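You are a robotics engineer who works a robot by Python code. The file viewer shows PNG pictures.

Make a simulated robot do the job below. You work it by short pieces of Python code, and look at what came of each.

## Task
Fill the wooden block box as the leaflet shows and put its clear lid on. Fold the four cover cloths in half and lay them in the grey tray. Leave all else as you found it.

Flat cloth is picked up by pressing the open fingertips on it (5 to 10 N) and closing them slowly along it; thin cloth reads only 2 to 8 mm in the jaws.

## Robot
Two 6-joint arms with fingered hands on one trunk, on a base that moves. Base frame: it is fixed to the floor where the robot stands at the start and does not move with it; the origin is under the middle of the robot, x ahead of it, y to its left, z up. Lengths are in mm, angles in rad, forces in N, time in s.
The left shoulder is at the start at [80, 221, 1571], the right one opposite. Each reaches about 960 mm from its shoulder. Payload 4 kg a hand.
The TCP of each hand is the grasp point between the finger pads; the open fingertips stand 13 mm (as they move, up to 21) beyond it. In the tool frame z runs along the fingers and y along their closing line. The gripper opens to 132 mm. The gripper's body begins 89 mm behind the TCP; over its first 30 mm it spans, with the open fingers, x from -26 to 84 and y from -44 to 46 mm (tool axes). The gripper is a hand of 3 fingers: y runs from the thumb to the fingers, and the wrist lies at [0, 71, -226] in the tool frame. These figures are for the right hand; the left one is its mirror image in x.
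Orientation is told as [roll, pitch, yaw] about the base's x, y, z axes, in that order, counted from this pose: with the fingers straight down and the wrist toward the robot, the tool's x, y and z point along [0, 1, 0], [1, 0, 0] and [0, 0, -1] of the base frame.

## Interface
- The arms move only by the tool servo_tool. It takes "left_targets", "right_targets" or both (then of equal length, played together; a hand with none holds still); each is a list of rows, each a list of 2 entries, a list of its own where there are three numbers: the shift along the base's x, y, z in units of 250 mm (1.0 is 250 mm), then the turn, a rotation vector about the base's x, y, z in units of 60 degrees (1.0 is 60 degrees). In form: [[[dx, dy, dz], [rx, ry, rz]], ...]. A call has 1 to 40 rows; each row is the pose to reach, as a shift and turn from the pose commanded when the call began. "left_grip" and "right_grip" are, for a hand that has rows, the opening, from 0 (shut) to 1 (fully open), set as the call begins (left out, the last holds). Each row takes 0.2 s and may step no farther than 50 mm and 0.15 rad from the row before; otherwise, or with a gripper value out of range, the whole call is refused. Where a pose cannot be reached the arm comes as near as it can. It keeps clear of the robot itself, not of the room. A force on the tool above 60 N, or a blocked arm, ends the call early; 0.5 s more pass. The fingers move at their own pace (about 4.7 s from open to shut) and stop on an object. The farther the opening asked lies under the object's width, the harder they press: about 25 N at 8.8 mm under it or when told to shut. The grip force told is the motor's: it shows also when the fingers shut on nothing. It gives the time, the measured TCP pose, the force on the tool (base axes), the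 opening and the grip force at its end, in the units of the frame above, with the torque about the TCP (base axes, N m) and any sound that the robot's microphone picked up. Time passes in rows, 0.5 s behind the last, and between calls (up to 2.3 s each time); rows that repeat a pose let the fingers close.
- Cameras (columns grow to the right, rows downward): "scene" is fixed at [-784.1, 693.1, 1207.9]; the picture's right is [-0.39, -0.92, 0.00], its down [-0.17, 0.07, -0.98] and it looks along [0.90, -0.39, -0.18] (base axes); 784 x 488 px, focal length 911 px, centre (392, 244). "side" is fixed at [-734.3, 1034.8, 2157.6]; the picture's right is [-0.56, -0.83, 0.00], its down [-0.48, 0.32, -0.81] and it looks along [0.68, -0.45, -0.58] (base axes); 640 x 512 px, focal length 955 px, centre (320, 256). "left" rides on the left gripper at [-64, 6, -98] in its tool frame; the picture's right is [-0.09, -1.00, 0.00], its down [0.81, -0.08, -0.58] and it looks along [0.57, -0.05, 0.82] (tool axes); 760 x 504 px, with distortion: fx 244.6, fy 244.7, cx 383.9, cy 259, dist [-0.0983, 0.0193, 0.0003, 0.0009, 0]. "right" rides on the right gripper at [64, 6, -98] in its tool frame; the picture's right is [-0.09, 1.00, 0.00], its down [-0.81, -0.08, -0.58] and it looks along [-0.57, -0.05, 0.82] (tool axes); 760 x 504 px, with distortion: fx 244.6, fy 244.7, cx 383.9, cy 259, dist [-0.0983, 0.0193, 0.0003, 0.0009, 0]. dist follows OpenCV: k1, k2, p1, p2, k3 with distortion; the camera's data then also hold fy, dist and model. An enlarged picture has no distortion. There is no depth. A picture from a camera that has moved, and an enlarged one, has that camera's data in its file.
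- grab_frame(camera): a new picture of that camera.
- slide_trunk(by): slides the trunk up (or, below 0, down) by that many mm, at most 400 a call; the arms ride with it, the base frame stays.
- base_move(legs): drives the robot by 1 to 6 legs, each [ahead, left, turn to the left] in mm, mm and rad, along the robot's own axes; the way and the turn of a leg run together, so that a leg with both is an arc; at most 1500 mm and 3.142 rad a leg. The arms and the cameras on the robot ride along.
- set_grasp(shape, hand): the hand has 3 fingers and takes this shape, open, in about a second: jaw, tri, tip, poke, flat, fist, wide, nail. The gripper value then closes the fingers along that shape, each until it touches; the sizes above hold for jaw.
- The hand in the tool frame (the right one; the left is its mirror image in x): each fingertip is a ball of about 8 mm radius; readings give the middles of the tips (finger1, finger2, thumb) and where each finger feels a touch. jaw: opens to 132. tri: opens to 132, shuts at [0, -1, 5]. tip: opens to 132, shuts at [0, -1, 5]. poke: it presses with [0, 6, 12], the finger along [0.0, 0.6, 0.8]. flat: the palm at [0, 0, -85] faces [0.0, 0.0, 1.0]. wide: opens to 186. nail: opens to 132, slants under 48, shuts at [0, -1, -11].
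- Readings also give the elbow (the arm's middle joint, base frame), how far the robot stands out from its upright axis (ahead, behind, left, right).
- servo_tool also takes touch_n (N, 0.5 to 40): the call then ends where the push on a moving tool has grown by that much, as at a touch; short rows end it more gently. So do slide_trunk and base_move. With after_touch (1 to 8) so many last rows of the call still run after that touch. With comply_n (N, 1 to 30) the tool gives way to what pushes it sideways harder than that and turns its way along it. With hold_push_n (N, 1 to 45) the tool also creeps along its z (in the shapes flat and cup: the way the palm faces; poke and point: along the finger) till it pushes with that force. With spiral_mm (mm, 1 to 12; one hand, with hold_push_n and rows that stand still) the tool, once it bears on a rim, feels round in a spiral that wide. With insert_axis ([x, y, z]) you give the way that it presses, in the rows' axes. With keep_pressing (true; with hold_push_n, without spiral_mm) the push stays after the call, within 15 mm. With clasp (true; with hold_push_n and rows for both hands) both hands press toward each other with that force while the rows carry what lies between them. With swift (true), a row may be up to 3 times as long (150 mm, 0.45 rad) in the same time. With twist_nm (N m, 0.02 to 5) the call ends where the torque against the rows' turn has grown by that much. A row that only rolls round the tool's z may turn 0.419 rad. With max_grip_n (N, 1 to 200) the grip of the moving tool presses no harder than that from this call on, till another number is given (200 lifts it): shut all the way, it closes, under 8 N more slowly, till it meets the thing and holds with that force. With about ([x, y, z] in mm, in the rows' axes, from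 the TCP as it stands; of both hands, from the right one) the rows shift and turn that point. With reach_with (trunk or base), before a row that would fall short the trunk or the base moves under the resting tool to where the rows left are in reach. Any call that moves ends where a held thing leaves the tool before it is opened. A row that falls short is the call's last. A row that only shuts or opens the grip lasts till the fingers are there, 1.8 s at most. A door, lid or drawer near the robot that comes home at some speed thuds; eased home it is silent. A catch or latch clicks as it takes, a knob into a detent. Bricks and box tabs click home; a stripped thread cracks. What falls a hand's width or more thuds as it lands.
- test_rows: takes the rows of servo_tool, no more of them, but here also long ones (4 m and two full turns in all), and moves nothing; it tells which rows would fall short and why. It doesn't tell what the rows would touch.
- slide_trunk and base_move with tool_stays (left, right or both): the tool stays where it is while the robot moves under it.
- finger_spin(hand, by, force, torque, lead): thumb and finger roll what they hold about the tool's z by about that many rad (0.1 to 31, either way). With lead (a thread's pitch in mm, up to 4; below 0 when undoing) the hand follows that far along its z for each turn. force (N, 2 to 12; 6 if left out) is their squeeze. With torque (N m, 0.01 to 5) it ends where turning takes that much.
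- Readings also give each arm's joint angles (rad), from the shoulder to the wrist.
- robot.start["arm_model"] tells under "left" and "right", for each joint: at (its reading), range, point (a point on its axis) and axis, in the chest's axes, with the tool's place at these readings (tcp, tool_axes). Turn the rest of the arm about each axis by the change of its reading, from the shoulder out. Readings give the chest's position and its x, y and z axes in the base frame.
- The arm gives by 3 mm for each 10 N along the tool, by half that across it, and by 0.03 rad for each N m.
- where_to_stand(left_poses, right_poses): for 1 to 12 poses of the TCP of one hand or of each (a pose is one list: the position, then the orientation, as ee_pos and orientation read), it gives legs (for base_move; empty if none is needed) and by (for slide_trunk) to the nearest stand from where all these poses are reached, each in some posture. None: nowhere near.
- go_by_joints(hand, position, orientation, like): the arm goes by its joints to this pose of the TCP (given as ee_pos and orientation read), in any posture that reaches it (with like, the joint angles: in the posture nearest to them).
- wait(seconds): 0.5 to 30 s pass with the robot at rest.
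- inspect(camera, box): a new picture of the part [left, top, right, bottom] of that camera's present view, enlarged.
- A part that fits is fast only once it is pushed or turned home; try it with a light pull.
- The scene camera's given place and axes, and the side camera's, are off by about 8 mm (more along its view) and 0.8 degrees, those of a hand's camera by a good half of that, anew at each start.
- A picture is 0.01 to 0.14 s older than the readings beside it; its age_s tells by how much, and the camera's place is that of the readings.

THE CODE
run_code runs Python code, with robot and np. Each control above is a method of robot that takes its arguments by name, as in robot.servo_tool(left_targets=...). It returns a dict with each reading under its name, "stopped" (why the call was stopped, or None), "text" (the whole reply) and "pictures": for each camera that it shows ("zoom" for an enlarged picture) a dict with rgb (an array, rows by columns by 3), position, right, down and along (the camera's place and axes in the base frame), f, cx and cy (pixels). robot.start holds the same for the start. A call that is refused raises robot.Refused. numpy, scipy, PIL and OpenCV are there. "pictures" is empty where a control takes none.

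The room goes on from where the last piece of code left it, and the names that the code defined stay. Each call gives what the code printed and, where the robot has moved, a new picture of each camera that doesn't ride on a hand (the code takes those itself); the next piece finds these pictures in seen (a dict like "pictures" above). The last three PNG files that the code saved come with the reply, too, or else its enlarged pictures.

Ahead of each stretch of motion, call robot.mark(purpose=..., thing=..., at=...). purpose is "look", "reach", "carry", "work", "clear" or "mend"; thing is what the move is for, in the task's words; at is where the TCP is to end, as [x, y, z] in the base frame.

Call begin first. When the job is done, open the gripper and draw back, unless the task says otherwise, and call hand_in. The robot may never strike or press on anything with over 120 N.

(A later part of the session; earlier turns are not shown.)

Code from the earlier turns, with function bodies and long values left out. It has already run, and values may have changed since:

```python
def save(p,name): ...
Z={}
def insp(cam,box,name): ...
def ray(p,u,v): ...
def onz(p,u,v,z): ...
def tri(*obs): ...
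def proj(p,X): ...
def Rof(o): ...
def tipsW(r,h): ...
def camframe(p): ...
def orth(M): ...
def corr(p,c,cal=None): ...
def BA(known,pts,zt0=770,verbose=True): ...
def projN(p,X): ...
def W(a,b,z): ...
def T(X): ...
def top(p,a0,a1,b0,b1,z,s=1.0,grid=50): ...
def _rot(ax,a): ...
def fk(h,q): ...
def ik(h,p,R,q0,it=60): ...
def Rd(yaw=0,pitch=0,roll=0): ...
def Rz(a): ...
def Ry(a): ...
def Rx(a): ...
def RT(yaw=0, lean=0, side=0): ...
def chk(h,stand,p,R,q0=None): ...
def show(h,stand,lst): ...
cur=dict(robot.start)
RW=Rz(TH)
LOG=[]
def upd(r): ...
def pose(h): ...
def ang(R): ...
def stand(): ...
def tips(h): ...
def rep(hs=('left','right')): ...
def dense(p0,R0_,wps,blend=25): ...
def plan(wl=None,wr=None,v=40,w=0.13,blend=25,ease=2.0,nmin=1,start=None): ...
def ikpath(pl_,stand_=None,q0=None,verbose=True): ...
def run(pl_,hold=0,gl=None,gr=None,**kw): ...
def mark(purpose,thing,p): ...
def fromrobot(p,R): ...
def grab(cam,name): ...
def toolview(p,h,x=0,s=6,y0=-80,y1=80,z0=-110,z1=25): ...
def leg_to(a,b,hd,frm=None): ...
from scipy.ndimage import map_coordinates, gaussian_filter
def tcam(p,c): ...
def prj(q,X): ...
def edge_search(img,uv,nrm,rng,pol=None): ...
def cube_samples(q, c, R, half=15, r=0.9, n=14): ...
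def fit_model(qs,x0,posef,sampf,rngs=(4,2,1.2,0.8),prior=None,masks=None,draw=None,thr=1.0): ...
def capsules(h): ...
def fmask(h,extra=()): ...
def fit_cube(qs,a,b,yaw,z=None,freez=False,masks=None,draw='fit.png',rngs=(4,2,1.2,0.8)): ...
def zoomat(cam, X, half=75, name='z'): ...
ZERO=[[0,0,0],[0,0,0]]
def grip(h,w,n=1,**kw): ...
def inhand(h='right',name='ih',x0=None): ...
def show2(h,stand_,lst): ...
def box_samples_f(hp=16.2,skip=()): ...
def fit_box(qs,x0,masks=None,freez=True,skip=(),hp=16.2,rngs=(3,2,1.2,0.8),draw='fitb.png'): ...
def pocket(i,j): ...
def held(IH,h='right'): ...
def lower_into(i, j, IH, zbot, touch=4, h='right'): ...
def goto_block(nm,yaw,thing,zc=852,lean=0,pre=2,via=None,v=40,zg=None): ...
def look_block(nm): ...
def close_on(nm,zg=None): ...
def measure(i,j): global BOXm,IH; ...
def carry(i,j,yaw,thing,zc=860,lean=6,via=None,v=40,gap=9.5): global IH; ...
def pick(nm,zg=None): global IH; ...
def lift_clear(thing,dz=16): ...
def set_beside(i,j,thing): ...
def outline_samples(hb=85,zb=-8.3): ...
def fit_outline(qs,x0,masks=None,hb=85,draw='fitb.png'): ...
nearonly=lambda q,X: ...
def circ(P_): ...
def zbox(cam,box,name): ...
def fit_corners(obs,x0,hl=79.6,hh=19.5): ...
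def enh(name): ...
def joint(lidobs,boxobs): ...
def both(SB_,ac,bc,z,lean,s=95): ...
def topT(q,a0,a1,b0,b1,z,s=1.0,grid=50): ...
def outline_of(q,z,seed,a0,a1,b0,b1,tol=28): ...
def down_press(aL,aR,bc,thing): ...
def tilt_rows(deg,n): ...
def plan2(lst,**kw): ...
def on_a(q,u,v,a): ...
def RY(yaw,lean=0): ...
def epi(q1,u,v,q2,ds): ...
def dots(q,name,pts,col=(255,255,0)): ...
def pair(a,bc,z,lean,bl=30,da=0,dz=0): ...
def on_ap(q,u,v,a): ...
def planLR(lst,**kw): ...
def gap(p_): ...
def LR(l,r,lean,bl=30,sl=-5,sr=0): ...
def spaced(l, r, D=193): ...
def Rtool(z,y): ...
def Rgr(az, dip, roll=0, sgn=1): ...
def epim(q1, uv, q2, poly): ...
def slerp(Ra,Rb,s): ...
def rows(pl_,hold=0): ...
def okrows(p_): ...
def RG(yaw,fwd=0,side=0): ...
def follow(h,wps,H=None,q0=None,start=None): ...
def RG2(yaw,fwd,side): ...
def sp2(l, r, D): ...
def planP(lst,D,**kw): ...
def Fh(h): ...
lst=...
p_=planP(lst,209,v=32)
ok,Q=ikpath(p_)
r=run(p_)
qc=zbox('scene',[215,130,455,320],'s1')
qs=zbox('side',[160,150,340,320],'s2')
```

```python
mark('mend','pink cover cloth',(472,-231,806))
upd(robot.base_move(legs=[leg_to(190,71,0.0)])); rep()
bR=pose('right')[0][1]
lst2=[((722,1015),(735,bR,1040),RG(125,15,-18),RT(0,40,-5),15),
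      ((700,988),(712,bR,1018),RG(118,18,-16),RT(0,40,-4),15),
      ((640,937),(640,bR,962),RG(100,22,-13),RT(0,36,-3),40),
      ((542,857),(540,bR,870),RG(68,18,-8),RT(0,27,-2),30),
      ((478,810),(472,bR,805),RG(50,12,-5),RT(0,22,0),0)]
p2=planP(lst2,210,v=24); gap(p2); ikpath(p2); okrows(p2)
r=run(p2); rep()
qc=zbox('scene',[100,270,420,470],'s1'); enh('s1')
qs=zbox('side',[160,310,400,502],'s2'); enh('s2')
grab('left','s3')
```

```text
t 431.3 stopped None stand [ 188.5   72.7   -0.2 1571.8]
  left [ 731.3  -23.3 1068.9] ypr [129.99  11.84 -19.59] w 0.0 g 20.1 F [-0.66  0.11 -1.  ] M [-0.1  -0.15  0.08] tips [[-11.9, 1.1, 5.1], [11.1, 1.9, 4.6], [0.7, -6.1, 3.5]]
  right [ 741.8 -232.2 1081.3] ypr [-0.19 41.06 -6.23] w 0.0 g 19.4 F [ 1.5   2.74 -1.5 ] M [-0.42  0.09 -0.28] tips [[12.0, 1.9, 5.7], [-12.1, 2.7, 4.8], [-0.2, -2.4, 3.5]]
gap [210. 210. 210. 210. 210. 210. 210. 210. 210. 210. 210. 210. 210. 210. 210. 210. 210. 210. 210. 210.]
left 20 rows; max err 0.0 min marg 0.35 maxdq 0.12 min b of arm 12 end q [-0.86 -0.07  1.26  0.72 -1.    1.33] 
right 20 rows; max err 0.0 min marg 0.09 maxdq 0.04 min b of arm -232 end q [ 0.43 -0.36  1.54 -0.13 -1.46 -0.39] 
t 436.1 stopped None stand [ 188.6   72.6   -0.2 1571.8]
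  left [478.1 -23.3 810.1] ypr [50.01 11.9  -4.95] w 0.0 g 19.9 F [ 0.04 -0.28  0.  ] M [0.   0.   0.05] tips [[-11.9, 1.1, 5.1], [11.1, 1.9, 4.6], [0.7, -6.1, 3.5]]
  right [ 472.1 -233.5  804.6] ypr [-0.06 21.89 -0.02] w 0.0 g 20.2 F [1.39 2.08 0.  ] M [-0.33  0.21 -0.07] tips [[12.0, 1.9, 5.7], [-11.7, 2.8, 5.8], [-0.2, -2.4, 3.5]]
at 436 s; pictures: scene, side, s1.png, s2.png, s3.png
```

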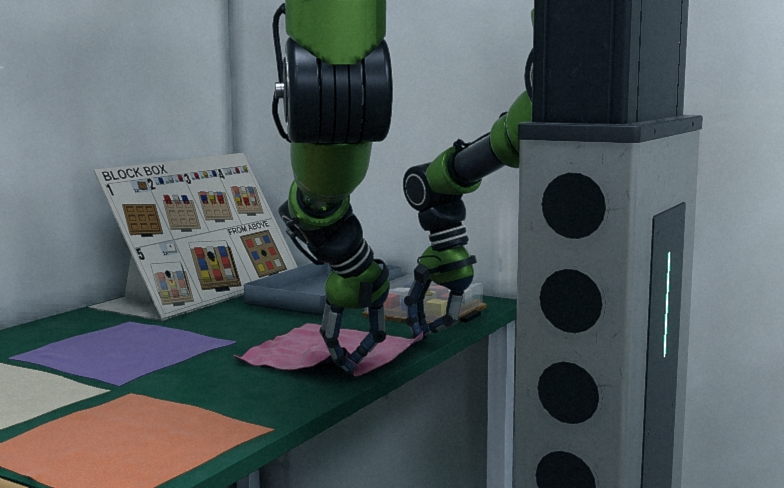

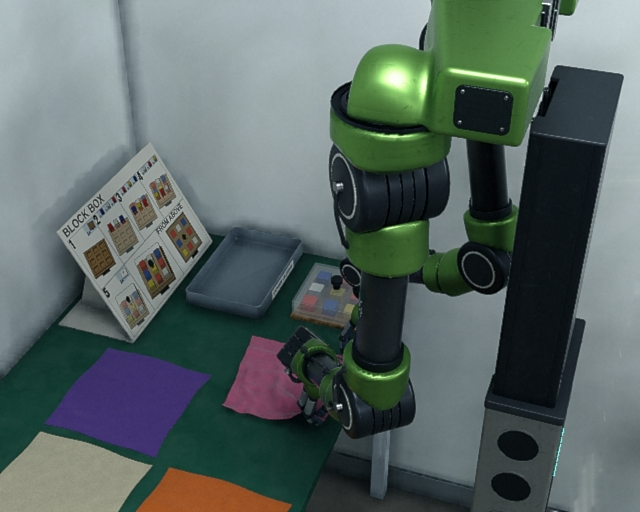

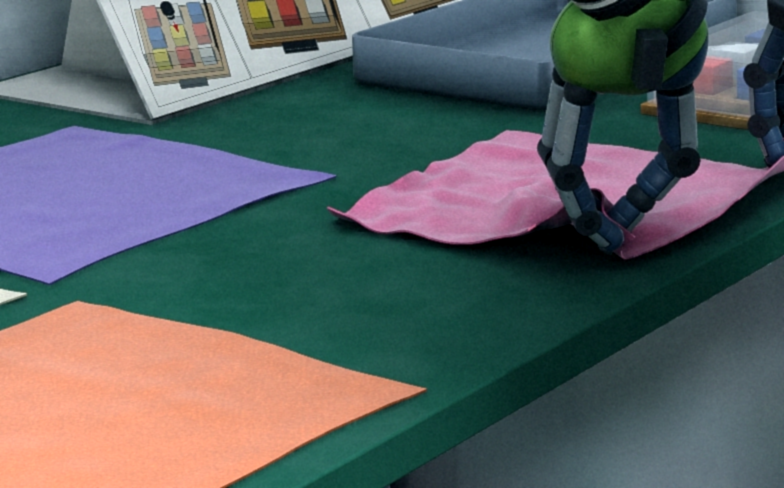

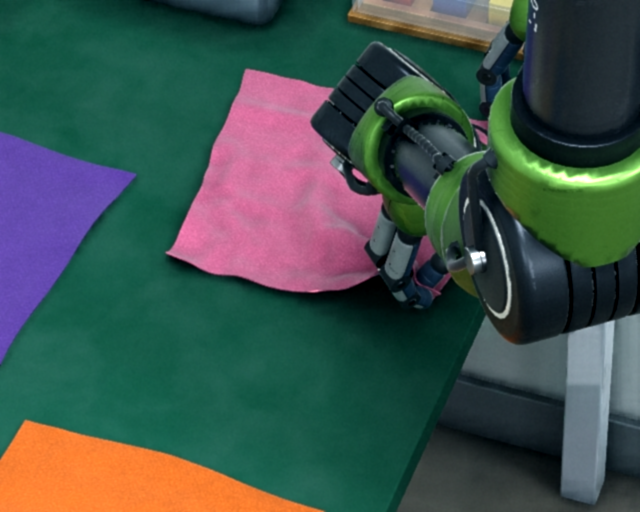

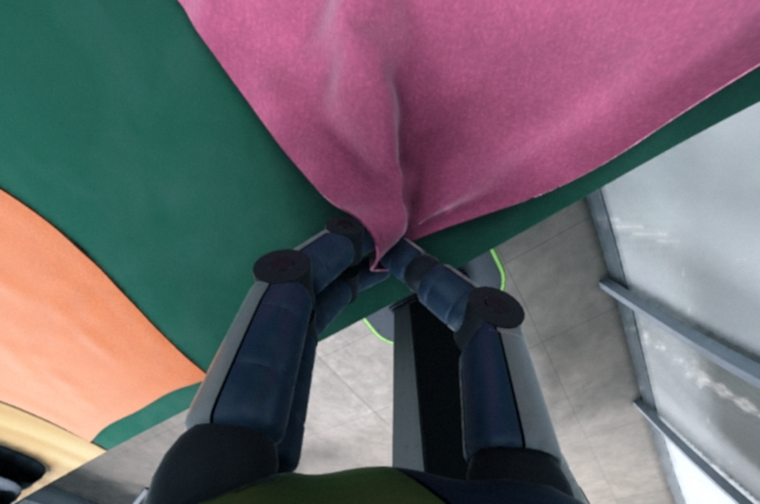

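```python
ww=sorted({(round(r['right_width']),tuple(np.round(np.array(r['right_fingertips'])[[0,2]][:,1:].ravel(),0))) for r in LOG if 'right_fingertips' in r and r['right_grasp_force']<3})
print(ww)
q0={'left':np.array([-0.3,0.1,0,1.2,0.1,-1.7,0.3]),'right':np.array(cur['right_joint angles'])}
def minlean(h,x,y,dz,side=0,mg=0.04):
    q=q0[h].copy(); out=[]
    for ln in range(70,-1,-1):
        q,e,m,ps=ik(h,np.array([x-4.5,y,dz]),RT(0,ln,side),q,40)
        if e<0.5 and m>mg: out.append(ln)
    return (min(out),max(out)) if out else None
for a0 in (310,350,390):
  for H in (1520,1550,1575):
    s=''
    for (a,z) in ((730,1025),(735,975),(885,842),(809,798),(785,798)):
        s+=' | %s %s'%(minlean('left',a-a0,-332+240,z-H),minlean('right',a-a0,-532+240,z-H,-1))
    print(a0,H,s,'|| pick',minlean('left',780-a0,100,795-H),minlean('right',780-a0,-100,795-H))
```

```text
[(33, (np.float64(24.0), np.float64(5.0), np.float64(-25.0), np.float64(4.0))), (34, (np.float64(24.0), np.float64(5.0), np.float64(-26.0), np.float64(4.0))), (34, (np.float64(25.0), np.float64(5.0), np.float64(-26.0), np.float64(4.0))), (34, (np.float64(25.0), np.float64(5.0), np.float64(-24.0), np.float64(3.0))), (34, (np.float64(25.0), np.float64(6.0), np.float64(-26.0), np.float64(4.0))), (34, (np.float64(25.0), np.float64(6.0), np.float64(-25.0), np.float64(4.0))), (34, (np.float64(25.0), np.float64(6.0), np.float64(-24.0), np.float64(3.0))), (35, (np.float64(26.0), np.float64(6.0), np.float64(-24.0), np.float64(3.0))), (39, (np.float64(27.0), np.float64(6.0), np.float64(-29.0), np.float64(4.0))), (40, (np.float64(27.0), np.float64(6.0), np.float64(-30.0), np.float64(4.0))), (41, (np.float64(27.0), np.float64(6.0), np.float64(-29.0), np.float64(4.0))), (43, (np.float64(31.0), np.float64(7.0), np.float64(-31.0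), np.float64(5.0))), (46, (np.float64(30.0), np.float64(4.0), np.float64(-32.0), np.float64(4.0))), (47, (np.float64(32.0), np.float64(6.0), np.float64(-33.0), np.float64(4.0))), (47, (np.float64(33.0), np.float64(6.0), np.float64(-33.0), np.float64(3.0))), (48, (np.float64(32.0), np.float64(5.0), np.float64(-33.0), np.float64(4.0))), (48, (np.float64(32.0), np.float64(5.0), np.float64(-33.0), np.float64(5.0))), (48, (np.float64(32.0), np.float64(5.0), np.float64(-32.0), np.float64(4.0))), (48, (np.float64(34.0), np.float64(6.0), np.float64(-33.0), np.float64(4.0))), (49, (np.float64(31.0), np.float64(4.0), np.float64(-35.0), np.float64(6.0))), (49, (np.float64(32.0), np.float64(6.0), np.float64(-33.0), np.float64(4.0))), (50, (np.float64(34.0), np.float64(6.0), np.float64(-34.0), np.float64(4.0))), (50, (np.float64(34.0), np.float64(6.0), np.float64(-33.0), np.float64(2.0))), (51, (np.float64(32.0), np.float64(5.0), np.float64(-34.0), np.float64(4.0))), (54, (np.float64(36.0), np.float64(5.0), np.float64(-36.0), np.float64(4.0))), (55, (np.float64(35.0), np.float64(5.0), np.float64(-38.0), np.float64(3.0))), (56, (np.float64(37.0), np.float64(4.0), np.float64(-37.0), np.float64(4.0))), (65, (np.float64(40.0), np.float64(5.0), np.float64(-42.0), np.float64(4.0))), (65, (np.float64(41.0), np.float64(5.0), np.float64(-42.0), np.float64(4.0)))]
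310 1520  | (40, 70) (40, 70) | (29, 70) (33, 70) | (22, 70) (2, 70) | (15, 70) (0, 70) | (10, 70) (0, 70) || pick (0, 70) (0, 70)
310 1550  | (33, 70) (36, 70) | (22, 70) (29, 70) | (31, 70) (7, 70) | (24, 69) (1, 70) | (18, 70) (0, 70) || pick (0, 70) (0, 70)
310 1575  | (28, 70) (32, 70) | (16, 70) (25, 70) | (46, 57) (12, 70) | (38, 54) (6, 70) | (27, 61) (2, 70) || pick (3, 70) (3, 70)
350 1520  | (40, 70) (39, 70) | (29, 70) (32, 70) | (13, 70) (0, 70) | (6, 70) (0, 70) | (2, 70) (0, 70) || pick (0, 70) (0, 70)
350 1550  | (34, 70) (35, 70) | (23, 70) (28, 70) | (20, 70) (0, 70) | (14, 70) (0, 70) | (9, 70) (0, 70) || pick (0, 70) (0, 70)
350 1575  | (28, 70) (31, 70) | (16, 70) (25, 70) | (28, 70) (4, 70) | (64, 64) (0, 70) | (67, 67) (0, 70) || pick (0, 70) (0, 70)
390 1520  | (41, 70) (37, 70) | (29, 70) (31, 70) | (4, 70) (8, 70) | (0, 70) (1, 70) | (0, 70) (3, 70) || pick (0, 70) (0, 70)
390 1550  | (34, 70) (33, 70) | (22, 70) (27, 70) | (11, 70) (0, 70) | (6, 70) (0, 70) | (1, 70) (0, 70) || pick (0, 70) (0, 70)
390 1575  | (28, 70) (30, 70) | (16, 70) (23, 70) | (17, 70) (0, 70) | (13, 69) (0, 70) | (8, 70) (0, 70) || pick (0, 70) (0, 70)
at 436 s; pictures: none, as the robot has not moved
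```

```python
qs=zbox('side',[35,325,225,477],'s1')
qc=zbox('scene',[0,280,250,436],'s2')
import cv2
def cloth_mask(rgb,seed,tol=0.06):
    im=gaussian_filter(rgb.astype(float),(1,1,0)); ch=im/(im.sum(2,keepdims=True)+1e-6)
    c0=ch[seed[1]-4:seed[1]+5,seed[0]-4:seed[0]+5].reshape(-1,3).mean(0)
    m=(np.linalg.norm(ch-c0,axis=2)<tol).astype(np.uint8); n,lab=cv2.connectedComponents(m); return (lab==lab[seed[1],seed[0]]).astype(np.uint8)
def outline(q,name,seed,z,tol=0.06):
    m=cloth_mask(Z[name]['rgb'],seed,tol); cs,_=cv2.findContours(m,cv2.RETR_EXTERNAL,cv2.CHAIN_APPROX_NONE); c=max(cs,key=len)[:,0]
    return np.array([onz(q,u,v,z) for u,v in c[::3]])
def corners(P):
    return {k:P[np.argmax(P[:,:2]@np.array(d))][:2].round(0) for k,d in (('nearL',(-1,1)),('nearR',(-1,-1)),('farL',(1,1)),('farR',(1,-1)))}
P=outline(qs,'s1',(320,250),784.3,0.15); print(corners(P))
P2=outline(qc,'s2',(400,230),784.3,0.08); print(corners(P2))
for PP in (P,P2):
    for b in (-80,-60,-40,0,50,100,120,140):
        s=PP[(abs(PP[:,1]-b)<4)&(PP[:,0]<800)]; print(b,s[:,0].mean().round(1) if len(s) else None,end='; ')
    print()
```

```text
{'nearL': array([741., 166.]), 'nearR': array([741., -85.]), 'farL': array([993., 159.]), 'farR': array([991., -89.])}
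{'nearL': array([739., 167.]), 'nearR': array([741., -85.]), 'farL': array([993., 159.]), 'farR': array([991., -87.])}
-80 738.6; -60 741.1; -40 744.3; 0 746.1; 50 745.2; 100 747.5; 120 746.9; 140 744.4; 
-80 770.4; -60 739.5; -40 745.0; 0 746.9; 50 743.9; 100 746.6; 120 745.6; 140 743.6;
at 436 s; pictures: s1.png, s2.png
```

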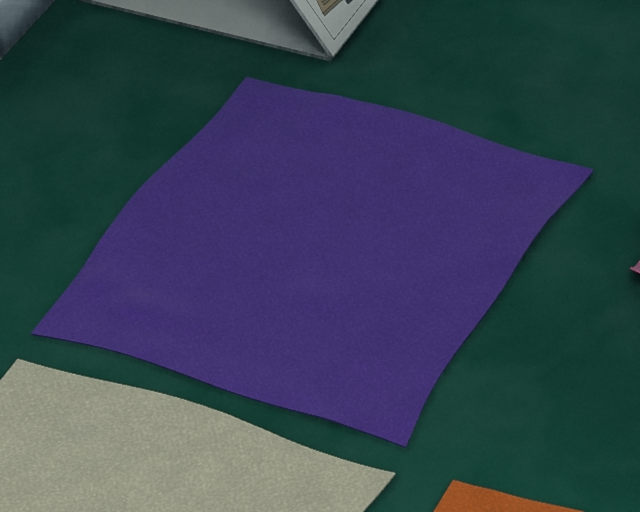

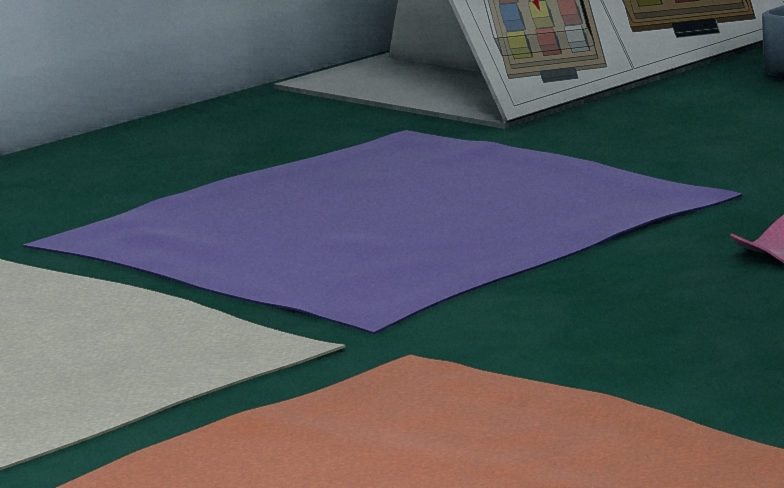

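```python
pl,Rl=pose('left'); pr,Rr=pose('right')
mark('clear','pink cover cloth',(pr[0],pr[1],830))
upd(robot.servo_tool(left_targets=[ZERO]*4,right_targets=[ZERO]*4,left_grip=46/132,right_grip=46/132))
mark('reach','purple cover cloth',(785,-60,797))
p_=plan(wl=[((474,-20,862),RG(48,14,-4),25),((545,141,890),RT(0,14,0),0)],wr=[((468,-232,858),RT(0,22,0),25),((545,-60,890),RT(0,14,0),0)],v=32)
ikpath(p_); okrows(p_); run(p_)
upd(robot.set_grasp(shape='jaw',hand='left')); rep()
qs=zbox('side',[160,310,400,502],'s1'); enh('s1')
qc=zbox('scene',[200,290,460,410],'s2'); enh('s2')
```

```text
left 11 rows; max err 0.0 min marg 0.13 maxdq 0.14 min b of arm 11 end q [-0.48 -0.13  1.61  0.22 -1.88  0.51] 
right 11 rows; max err 0.0 min marg 0.10 maxdq 0.12 min b of arm -233 end q [-0.3  -0.19  1.66  0.14 -1.91  0.31] 
t 442.0 stopped None stand [ 188.6   72.6   -0.2 1571.8]
  left [545.5 140.8 889.1] ypr [ 0.13 13.81 -0.13] w 131.6 g 0.1 F [-0.24 -0.32 -0.1 ] M [ 0.04 -0.05  0.03] tips [[-11.5, 73.2, 5.9], [12.7, 73.3, 5.9], [0.0, -75.2, 4.5]]
  right [545.3 -60.1 889.1] ypr [-0.21 14.32  0.06] w 46.0 g 0.0 F [ 0.58  1.31 -0.6 ] M [-0.24  0.08 -0.03] tips [[11.9, 30.6, 5.2], [-12.7, 30.8, 5.0], [0.0, -31.7, 3.7]]
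at 442 s; pictures: scene, side, s1.png, s2.png
```

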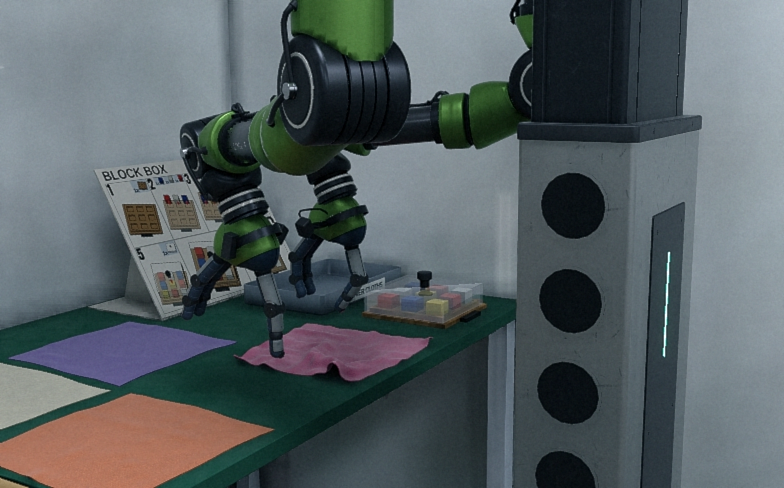

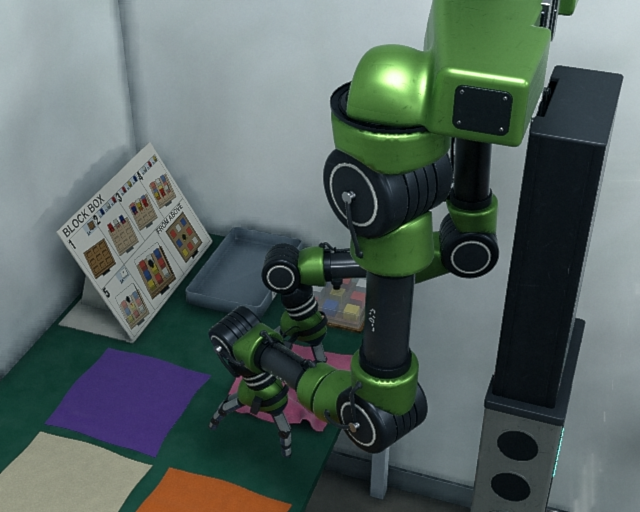

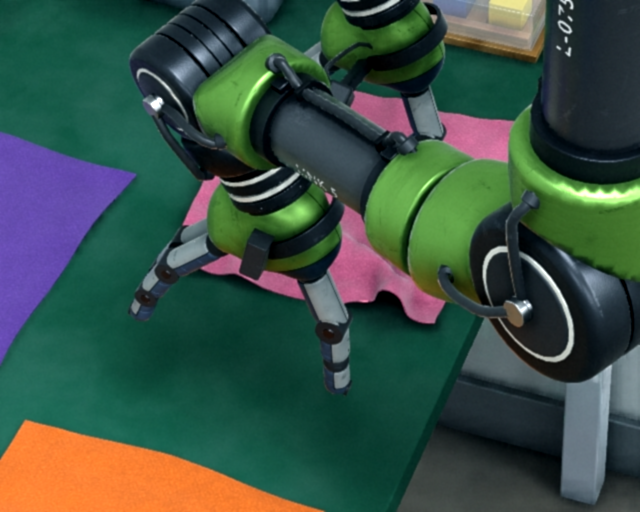

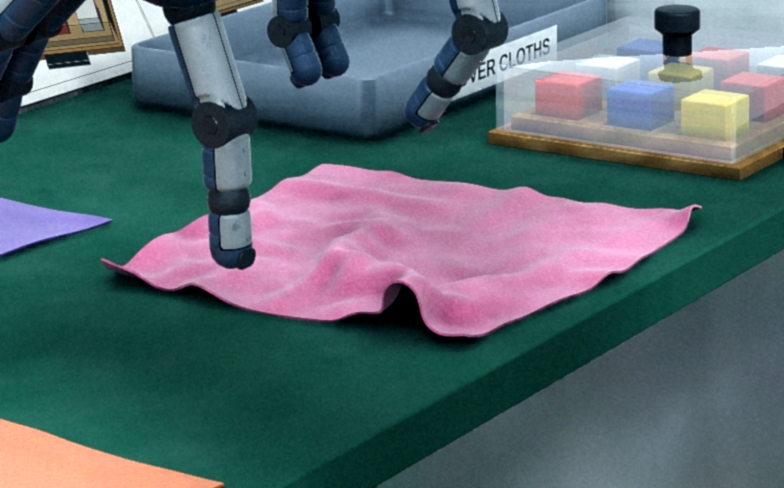

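```python
mark('reach','purple cover cloth',(785,-60,797))
upd(robot.base_move(legs=[leg_to(405,72,0.0)])); print(cur['stopped'])
upd(robot.slide_trunk(by=-34))
p_=plan(wl=[((787,141,815),RT(0,1.5,0),0)],wr=[((785,-60,815),RT(0,1.5,0),0)],v=20,nmin=11)
ikpath(p_); okrows(p_); run(p_,gl=46); rep()
ql=tcam(grab('left','s1'),'left'); qr=tcam(grab('right','s2'),'right')
qc=zbox('scene',[60,290,260,415],'s3')
```

```text
None
left 11 rows; max err 0.0 min marg 0.08 maxdq 0.05 min b of arm 141 end q [-0.4   0.09  1.21  0.26 -1.92  0.42] 
right 11 rows; max err 0.0 min marg 0.04 maxdq 0.05 min b of arm -156 end q [-0.24  0.03  1.28  0.16 -1.97  0.25] 
t 448.4 stopped None stand [ 408.2   74.7   -0.3 1538.3]
  left [787.4 141.3 814.8] ypr [-0.11  1.32  0.11] w 45.8 g 0.2 F [ 0.63  1.03 -0.1 ] M [-0.17  0.1   0.03] tips [[-11.6, 30.8, 5.5], [11.9, 30.2, 5.3], [0.5, -32.2, 4.4]]
  right [785.3 -60.3 814.7] ypr [-0.12  1.49 -0.12] w 46.0 g 0.0 F [0.33 0.62 0.2 ] M [-0.1   0.06  0.02] tips [[11.9, 30.6, 5.2], [-12.7, 30.8, 5.0], [0.0, -31.7, 3.7]]
at 448 s; pictures: scene, side, s1.png, s2.png, s3.png
```

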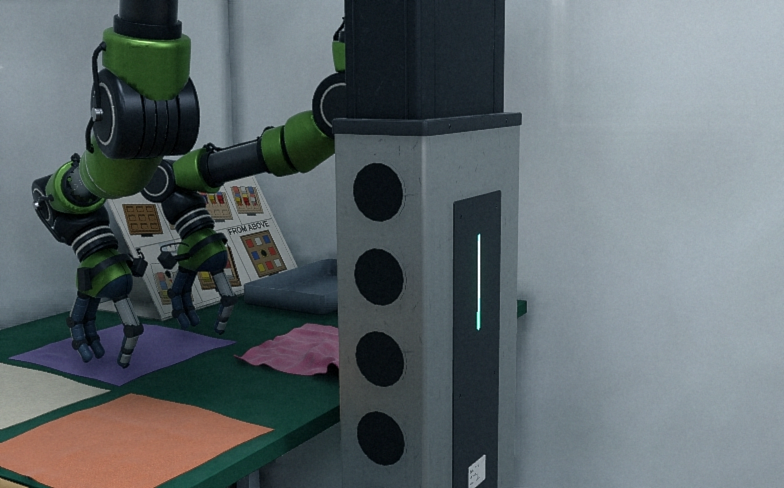

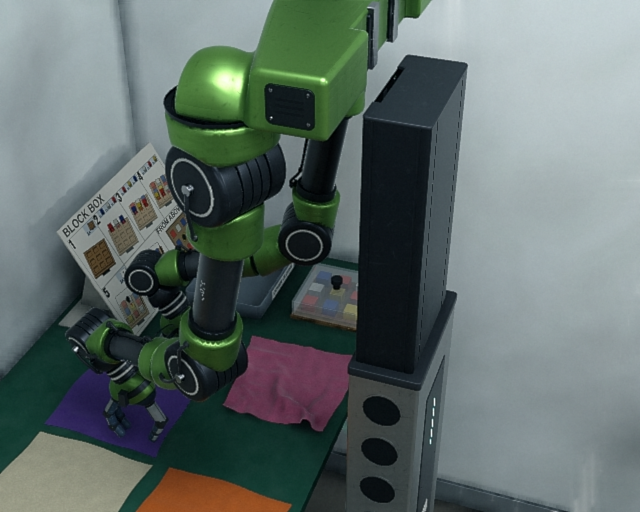

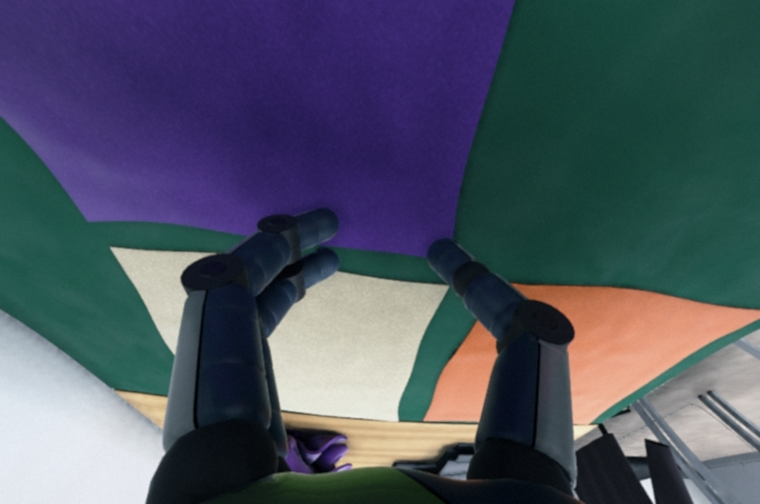

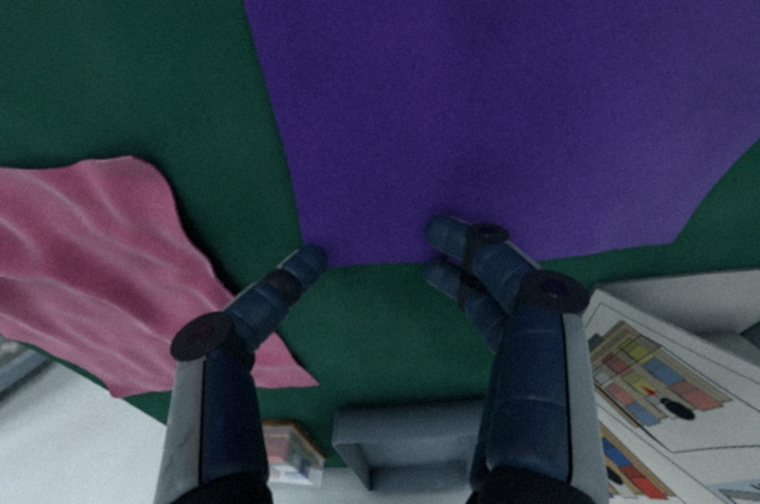

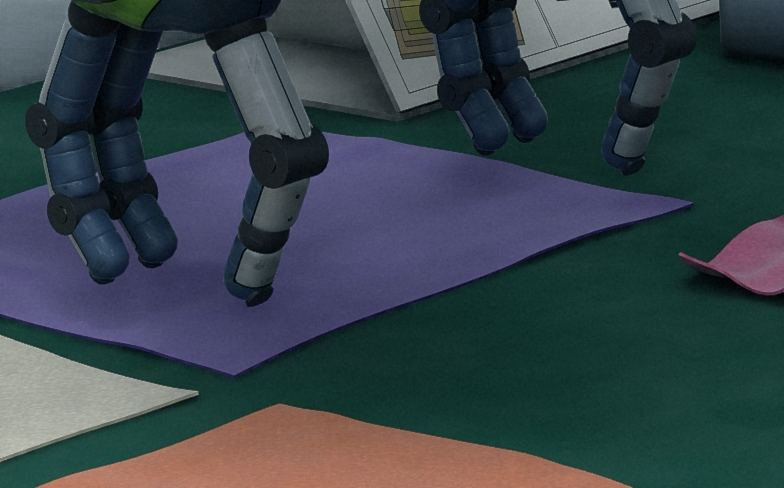

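```python
print('L near',[onz(ql,*uv,784.5).round(1) for uv in [(455,230),(461,185),(475,140),(513,5)]],'side',[onz(ql,*uv,784.5).round(1) for uv in [(425,255),(345,248)]])
print('R near',[onz(qr,*uv,784.5).round(1) for uv in [(301,240),(291,180),(275,120),(245,5)]],'side',[onz(qr,*uv,784.5).round(1) for uv in [(335,266),(420,263)]])
print(tips('left').round(1),tips('right').round(1))
print([ (r['clock'],T(r['right_ee_pos']).round(1),r['right_width'],r['right_wrist_force']) for r in LOG if 'right_ee_pos' in r and T(r['right_ee_pos'])[2]<800 and r['clock']>200][:30])
```

```text
L near [array([744.5, 139.6, 784.5]), array([748.3, 112. , 784.5]), array([747.3,  88.5, 784.5]), array([746. ,  35.9, 784.5])] side [array([759.2, 159.7, 784.5]), array([810.9, 160. , 784.5])]
R near [array([739.3, -62.1, 784.5]), array([743.8, -26.4, 784.5]), array([744.2,   1.8, 784.5]), array([744.5,  42.5, 784.5])] side [array([755.6, -83.2, 784.5]), array([809.5, -86.3, 784.5])]
[[818.3 129.6 810. ]
 [817.8 153.1 810.2]
 [755.3 141.8 809.7]] [[816.1 -48.5 810.3]
 [816.2 -73.1 810.5]
 [753.7 -60.2 810.2]]
[(202.3, array([ 857.1, -421.2,  798.5]), 65.0, [-2.3, -1.2, 7.6]), (206.7, array([ 857.2, -420.6,  796.4]), 10.0, [-0.9, 0.1, 9.2]), (322.6, array([533.6, -89.5, 796.2]), 54.6, [-0.2, -0.9, 8.4]), (328.2, array([534. , -89.2, 793.1]), 9.6, [1.4, -0.7, 8.1])]
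at 448 s; pictures: none, as the robot has not moved
```

```python
def pinch(pL,pR,z=799.5,lean=1.3,n=9,push=7.5,yaw=0):
    p_=plan(wl=[((*pL,z),RT(yaw,lean,0),0)],wr=[((*pR,z),RT(yaw,lean,0),0)],v=8,ease=1); okrows(p_); run(p_)
    upd(robot.servo_tool(left_targets=[ZERO]*4,right_targets=[ZERO]*4,hold_push_n=push)); rep()
    upd(robot.servo_tool(left_targets=[ZERO]*n,right_targets=[ZERO]*n,left_grip=0,right_grip=0,hold_push_n=push,max_grip_n=20)); rep()
mark('reach','purple cover cloth',(783,-60,795))
pinch((787.3,138),(783,-60))
ql=zbox('left',[230,100,540,306],'s1'); qr=zbox('right',[230,100,540,306],'s2')
qc=zbox('scene',[60,290,260,415],'s3')
```

```text
t 450.6 stopped None stand [ 408.2   74.7   -0.3 1538.6]
  left [786.8 137.7 795.3] ypr [-0.23  1.09  0.11] w 46.4 g 0.0 F [0.03 3.44 8.2 ] M [-0.13  0.37 -0.05] tips [[-11.6, 30.8, 5.5], [11.9, 30.2, 5.3], [-0.4, -31.7, 2.9]]
  right [783.3 -59.9 795.4] ypr [ 0.05  1.2  -0.17] w 46.6 g 0.0 F [-0.65 -2.25  8.  ] M [-0.15  0.39  0.12] tips [[11.9, 30.6, 5.2], [-12.7, 30.8, 5.0], [0.0, -31.7, 3.7]]
t 453.7 stopped stopped in row 1 (right hand): the held thing left the tool; the commanded pose is now the measured one stand [ 408.2   74.7   -0.3 1538.3]
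  left [788.5 136.9 796.5] ypr [-0.12  1.38 -0.  ] w 11.6 g 20.1 F [ 0.37  0.85 -0.4 ] M [-0.13  0.07  0.02] tips [[-11.6, -7.7, 1.5], [12.3, -1.0, -1.1], [0.8, -13.3, -0.6]]
  right [783.7 -59.5 794.5] ypr [0.06 1.49 0.12] w 2.9 g 0.1 F [0.1 0.3 4.4] M [-0.2   0.11  0.03] tips [[12.3, -1.3, 5.0], [-12.3, 0.1, 4.6], [-0.1, -16.6, 2.6]]
at 454 s; pictures: scene, side, s1.png, s2.png, s3.png
```

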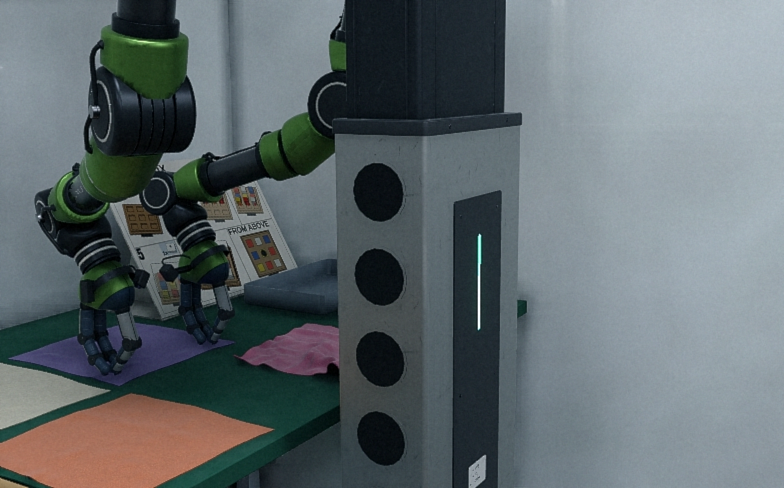

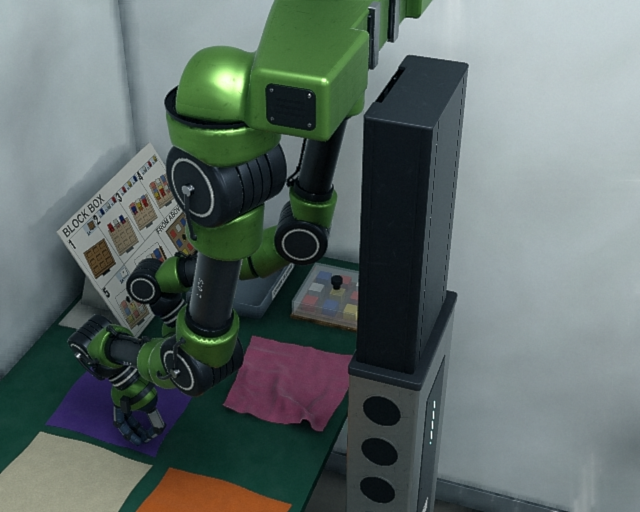

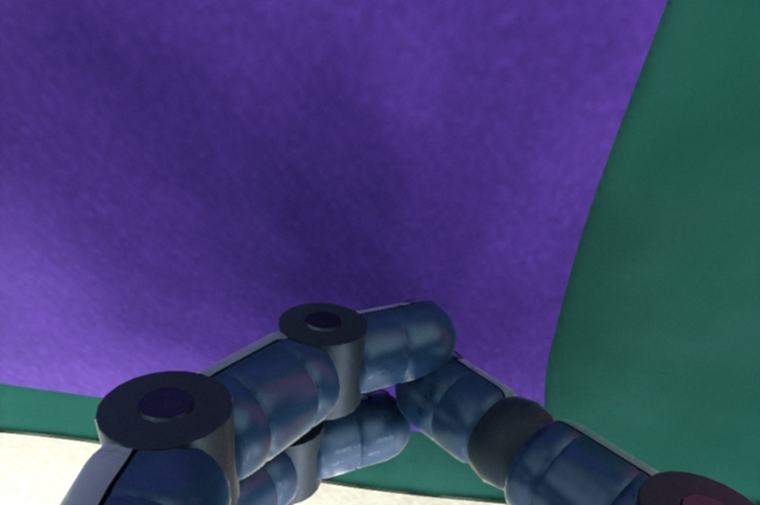

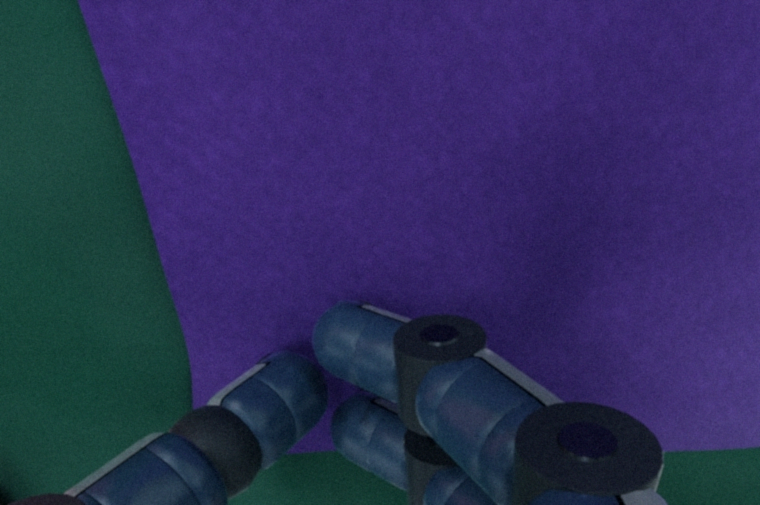

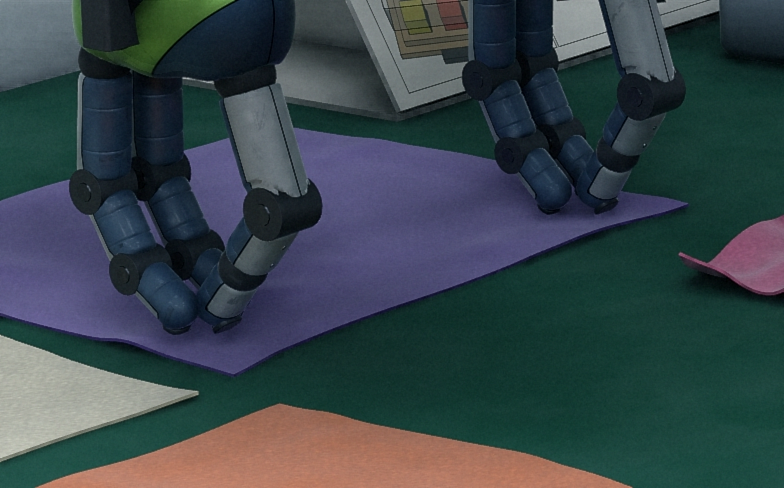

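```python
for i,r in enumerate(LOG):
    if 'right_ee_pos' not in r: continue
    for h in ('left','right'):
        p=T(r[h+'_ee_pos'])
        if p[2]<802 and (r['clock']>120):
            print(i,r['clock'],h,p.round(1),ang(RW.T@Rof(r[h+'_orientation'])),'w',r[h+'_width'],'g',r[h+'_grasp_force'],'Fz',r[h+'_wrist_force'][2],[t[1:] for t in r[h+'_fingertips']],(r['stopped'] or '')[:40])
print(cur['text'])
```

```text
61 136.6 left [582.3 124.4 799.5] [-0.06  1.78 -0.12] w 49.6 g 0.0 Fz 0.2 [[32.5, 6.2], [33.0, 6.5], [-34.6, 3.7]] 
61 136.6 right [582.2 -61.9 799.2] [-0.06  2.01 -0.  ] w 49.8 g 0.1 Fz -0.2 [[33.8, 5.9], [33.2, 5.4], [-33.6, 4.1]] 
62 137.9 left [582.6 123.9 795.8] [-0.06  1.09 -0.17] w 49.9 g 0.0 Fz 7.7 [[32.5, 6.2], [33.0, 6.5], [-34.6, 3.7]] 
62 137.9 right [582.2 -62.  794.3] [-0.06  1.37 -0.12] w 50.4 g 0.0 Fz 8.8 [[33.8, 5.9], [33.2, 5.4], [-33.2, 2.1]] 
63 139.2 left [583.1 123.9 795.9] [ 0.06 -0.17 -0.  ] w 49.0 g 0.0 Fz 4.8 [[33.8, 5.0], [33.4, 4.9], [-34.6, 4.4]] 
63 139.2 right [583.8 -61.8 794.6] [-0.11 -0.29 -0.11] w 49.1 g 0.1 Fz 9.8 [[31.4, 4.5], [31.4, 5.5], [-35.3, 5.7]] 
64 142.0 left [584.1 123.4 793.5] [-0.06  0.    0.11] w 7.0 g 25.3 Fz 8.2 [[0.4, 0.5], [-0.8, 1.1], [-6.4, -1.7]] 
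64 142.0 right [582.8 -62.4 794.1] [-0.12  0.23 -0.12] w 9.4 g 25.0 Fz 8.4 [[14.6, 3.4], [13.8, 3.2], [4.2, -2.2]] 
75 171.5 left [590.2  72.1 799.6] [5.39 1.3  0.24] w 82.6 g 0.1 Fz 0.2 [[48.9, 5.4], [49.4, 5.1], [-50.7, 3.8]] 
76 172.9 left [596.1  74.2 795. ] [5.84 0.51 0.05] w 82.2 g 0.0 Fz 9.1 [[48.9, 5.4], [47.5, 4.7], [-50.8, 4.6]] 
77 176.1 left [597.9  74.5 794.3] [ 5.84  0.92 -0.02] w 13.6 g 0.7 Fz 8.5 [[6.7, 5.1], [7.9, 4.6], [-16.9, 2.4]] 
78 177.7 left [596.3  73.9 793.2] [ 5.84  0.82 -0.15] w 10.3 g 25.2 Fz 5.5 [[2.2, 3.1], [1.6, 2.5], [-12.7, 0.7]] 
85 200.9 right [ 856.1 -421.3  801.6] [98.66 -0.29  0.36] w 64.9 g 0.0 Fz -0.4 [[39.8, 5.2], [39.9, 4.3], [-42.3, 4.1]] 
86 202.3 right [ 857.1 -421.2  798.5] [98.66 -0.16  0.27] w 65.0 g 0.0 Fz 7.6 [[41.2, 4.6], [41.3, 4.3], [-42.3, 4.1]] 
87 206.7 right [ 857.2 -420.6  796.4] [98.66 -0.15  0.21] w 10.0 g 25.1 Fz 9.2 [[3.8, 2.8], [7.6, 2.8], [-5.7, -0.6]] 
92 227.0 left [599.8 -31.6 799.2] [24.24  0.78  0.22] w 55.4 g 0.1 Fz 0.5 [[36.1, 4.9], [36.7, 4.6], [-36.2, 4.6]] 
93 228.2 left [599.1 -31.4 795.1] [24.35  0.67  0.18] w 55.8 g 0.0 Fz 10.7 [[36.1, 4.9], [36.7, 4.6], [-36.2, 4.6]] 
94 234.6 left [599.9 -31.3 793.1] [24.35  0.99  0.45] w 9.4 g 25.0 Fz 8.1 [[18.1, 3.6], [19.3, 3.2], [5.6, -0.9]] 
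99 250.3 left [508.9 -55.1 798.9] [9.74 0.96 0.16] w 65.8 g 0.1 Fz 0.4 [[41.0, 5.3], [41.2, 5.1], [-41.5, 3.6]] 
100 251.4 left [508.9 -55.1 795.9] [9.74 0.68 0.12] w 64.7 g 0.1 Fz 5.8 [[41.0, 5.3], [41.2, 5.1], [-41.4, 4.1]] 
101 254.6 left [507.6 -55.3 795.4] [9.74 0.17 0.03] w 41.8 g 0.0 Fz 7.8 [[6.7, 5.1], [36.4, 4.7], [-37.0, 4.2]] 
102 256.3 left [508.5 -63.1 797.4] [10.26  0.56  0.1 ] w 66.5 g 0.0 Fz 0.0 [[41.3, 4.5], [42.0, 5.4], [-42.5, 3.6]] 
103 257.4 left [508.7 -63.3 795.3] [10.26  0.28  0.05] w 65.9 g 0.0 Fz 6.8 [[41.3, 4.5], [42.0, 5.4], [-42.5, 3.6]] 
104 262.8 left [509.7 -63.1 793.2] [10.37  0.56  0.1 ] w 10.3 g 24.3 Fz 7.3 [[0.8, 2.6], [0.1, 3.1], [-13.9, 0.3]] 
123 321.1 right [533.4 -89.8 801.4] [20.17  0.3   0.35] w 54.2 g 0.1 Fz 0.8 [[36.1, 4.7], [35.2, 4.9], [-36.2, 3.7]] 
124 322.6 right [533.6 -89.5 796.2] [20.17  0.12  0.35] w 54.6 g 0.0 Fz 8.4 [[35.2, 4.7], [35.2, 4.9], [-37.6, 3.4]] 
125 328.2 right [534.  -89.2 793.1] [20.17  0.16  0.24] w 9.6 g 25.0 Fz 8.1 [[-6.4, 1.8], [-5.8, 0.5], [-18.8, 0.9]] 
161 449.5 left [786.9 137.5 799.7] [-0.12  1.43 -0.  ] w 45.8 g 0.0 Fz -0.1 [[30.8, 5.5], [30.2, 5.3], [-32.2, 4.4]] 
161 449.5 right [782.9 -59.7 799.6] [-0.06  1.49 -0.12] w 46.0 g 0.0 Fz -0.1 [[30.6, 5.2], [30.8, 5.0], [-31.7, 3.7]] 
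162 450.6 left [786.8 137.7 795.3] [-0.23  1.09  0.11] w 46.4 g 0.0 Fz 8.2 [[30.8, 5.5], [30.2, 5.3], [-31.7, 2.9]] 
162 450.6 right [783.3 -59.9 795.4] [ 0.05  1.2  -0.17] w 46.6 g 0.0 Fz 8.0 [[30.6, 5.2], [30.8, 5.0], [-31.7, 3.7]] 
163 453.7 left [788.5 136.9 796.5] [-0.12  1.38 -0.  ] w 11.6 g 20.1 Fz -0.4 [[-7.7, 1.5], [-1.0, -1.1], [-13.3, -0.6]] stopped in row 1 (right hand): the held 
163 453.7 right [783.7 -59.5 794.5] [0.06 1.49 0.12] w 2.9 g 0.1 Fz 4.4 [[-1.3, 5.0], [0.1, 4.6], [-16.6, 2.6]] stopped in row 1 (right hand): the held 
clock: 453.7
left_ee_pos: [557.0, 574.6, 796.5]
left_orientation: [0.0, -0.024, 0.627]
left_wrist_force: [-0.2, 0.9, -0.4]
left_torque: [-0.15, -0.02, 0.02]
left_width: 11.6
left_grasp_force: 20.1
left_shape: jaw
left_fingertips: [[-11.6, -7.7, 1.5], [12.3, -1.0, -1.1], [0.8, -13.3, -0.6]]
left_joint angles: [-0.401, 0.131, 0.0, 1.11, 0.257, -1.862, 0.396]
left_elbow: [305.0, 542.0, 1172.0]
right_ee_pos: [668.7, 413.0, 794.5]
right_orientation: [0.002, -0.026, 0.63]
right_wrist_force: [-0.1, 0.3, 4.4]
right_torque: [-0.22, -0.03, 0.03]
right_width: 2.9
right_grasp_force: 0.1
right_shape: jaw
right_fingertips: [[12.3, -1.3, 5.0], [-12.3, 0.1, 4.6], [-0.1, -16.6, 2.6]]
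right_joint angles: [-0.244, 0.058, 0.0, 1.194, 0.159, -1.904, 0.241]
right_elbow: [518.0, 211.0, 1166.0]
left joints allow a turn about the tool's z of: [3.491, -2.443]
right joints allow a turn about the tool's z of: [2.618, -3.316]
trunk travel left (down, up): [-791.0, 49.0]
robot x, y, heading: [286.1, 300.6, 0.624]
stands out: [510.0, 290.0, 320.0, 310.0]
chest position: [287.9, 298.6, 1538.3]
chest axes: [[0.8096, 0.587, -0.0017], [-0.587, 0.8096, 0.0001], [0.0015, 0.0009, 1.0]]
stopped in row 1 (right hand): the held thing left the tool; the commanded pose is now the measured one
at 454 s; pictures: none, as the robot has not moved
```

```python
mark('mend','purple cover cloth',(791.5,-60,795))
p_=plan(wl=[((790,138,804),RT(0,0.8,0),2),((795,138,803),RT(0,0.5,0),0)],wr=[((786,-60,804),RT(0,0.8,0),2),((791.5,-60,803),RT(0,0.3,0),0)],v=5,ease=0.5)
p_={h:[p_[h][0]]+p_[h] for h in p_}
run(plan(wl=[((789,137.5,803),RT(0,1,0),0)],wr=[((785,-60,803),RT(0,1,0),0)],v=8,ease=0.5))
p_=plan(wl=[((795,138,800),RT(0,0.5,0),0)],wr=[((791.5,-60,800),RT(0,0.3,0),0)],v=5,nmin=9); run(p_,gl=62,gr=62); rep()
upd(robot.servo_tool(left_targets=[ZERO]*4,right_targets=[ZERO]*4,hold_push_n=7.5)); rep()
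ql=tcam(grab('left','s1'),'left'); qr=tcam(grab('right','s2'),'right')
print(tips('left').round(1),tips('right').round(1))
```

```text
t 458.3 stopped None stand [ 408.3   74.8   -0.3 1538.3]
  left [794.8 138.3 800. ] ypr [-0.11  0.57  0.23] w 61.4 g 0.1 F [0.13 0.52 0.2 ] M [-0.09  0.01  0.03] tips [[-11.7, 38.7, 3.9], [11.7, 38.0, 4.5], [0.0, -40.2, 4.2]]
  right [790.9 -60.4 800.1] ypr [0.06 0.52 0.29] w 61.7 g 0.0 F [-0.14  1.34 -0.3 ] M [-0.2   0.01  0.02] tips [[11.9, 39.5, 5.2], [-12.4, 39.4, 5.5], [0.2, -39.6, 3.8]]
t 459.6 stopped None stand [ 408.2   74.7   -0.3 1538.6]
  left [795.1 138.1 795.2] ypr [-0.23  0.4   0.23] w 61.4 g 0.0 F [0.65 1.75 9.  ] M [-0.11  0.13  0.  ] tips [[-11.7, 38.7, 3.9], [11.7, 38.0, 4.5], [0.0, -40.2, 4.2]]
  right [791.7 -60.2 794.7] ypr [0.17 0.52 0.12] w 61.7 g 0.1 F [ 0.06 -1.28 12.2 ] M [-0.21  0.17  0.09] tips [[11.9, 39.5, 5.2], [-11.7, 39.6, 4.7], [0.2, -39.6, 3.8]]
[[833.8 126.3 791.5]
 [833.2 149.7 791. ]
 [755.  138.3 790.7]] [[831.2 -48.2 789.9]
 [831.4 -71.8 790.3]
 [752.1 -60.1 790.5]]
at 460 s; pictures: scene, side, s1.png, s2.png
```

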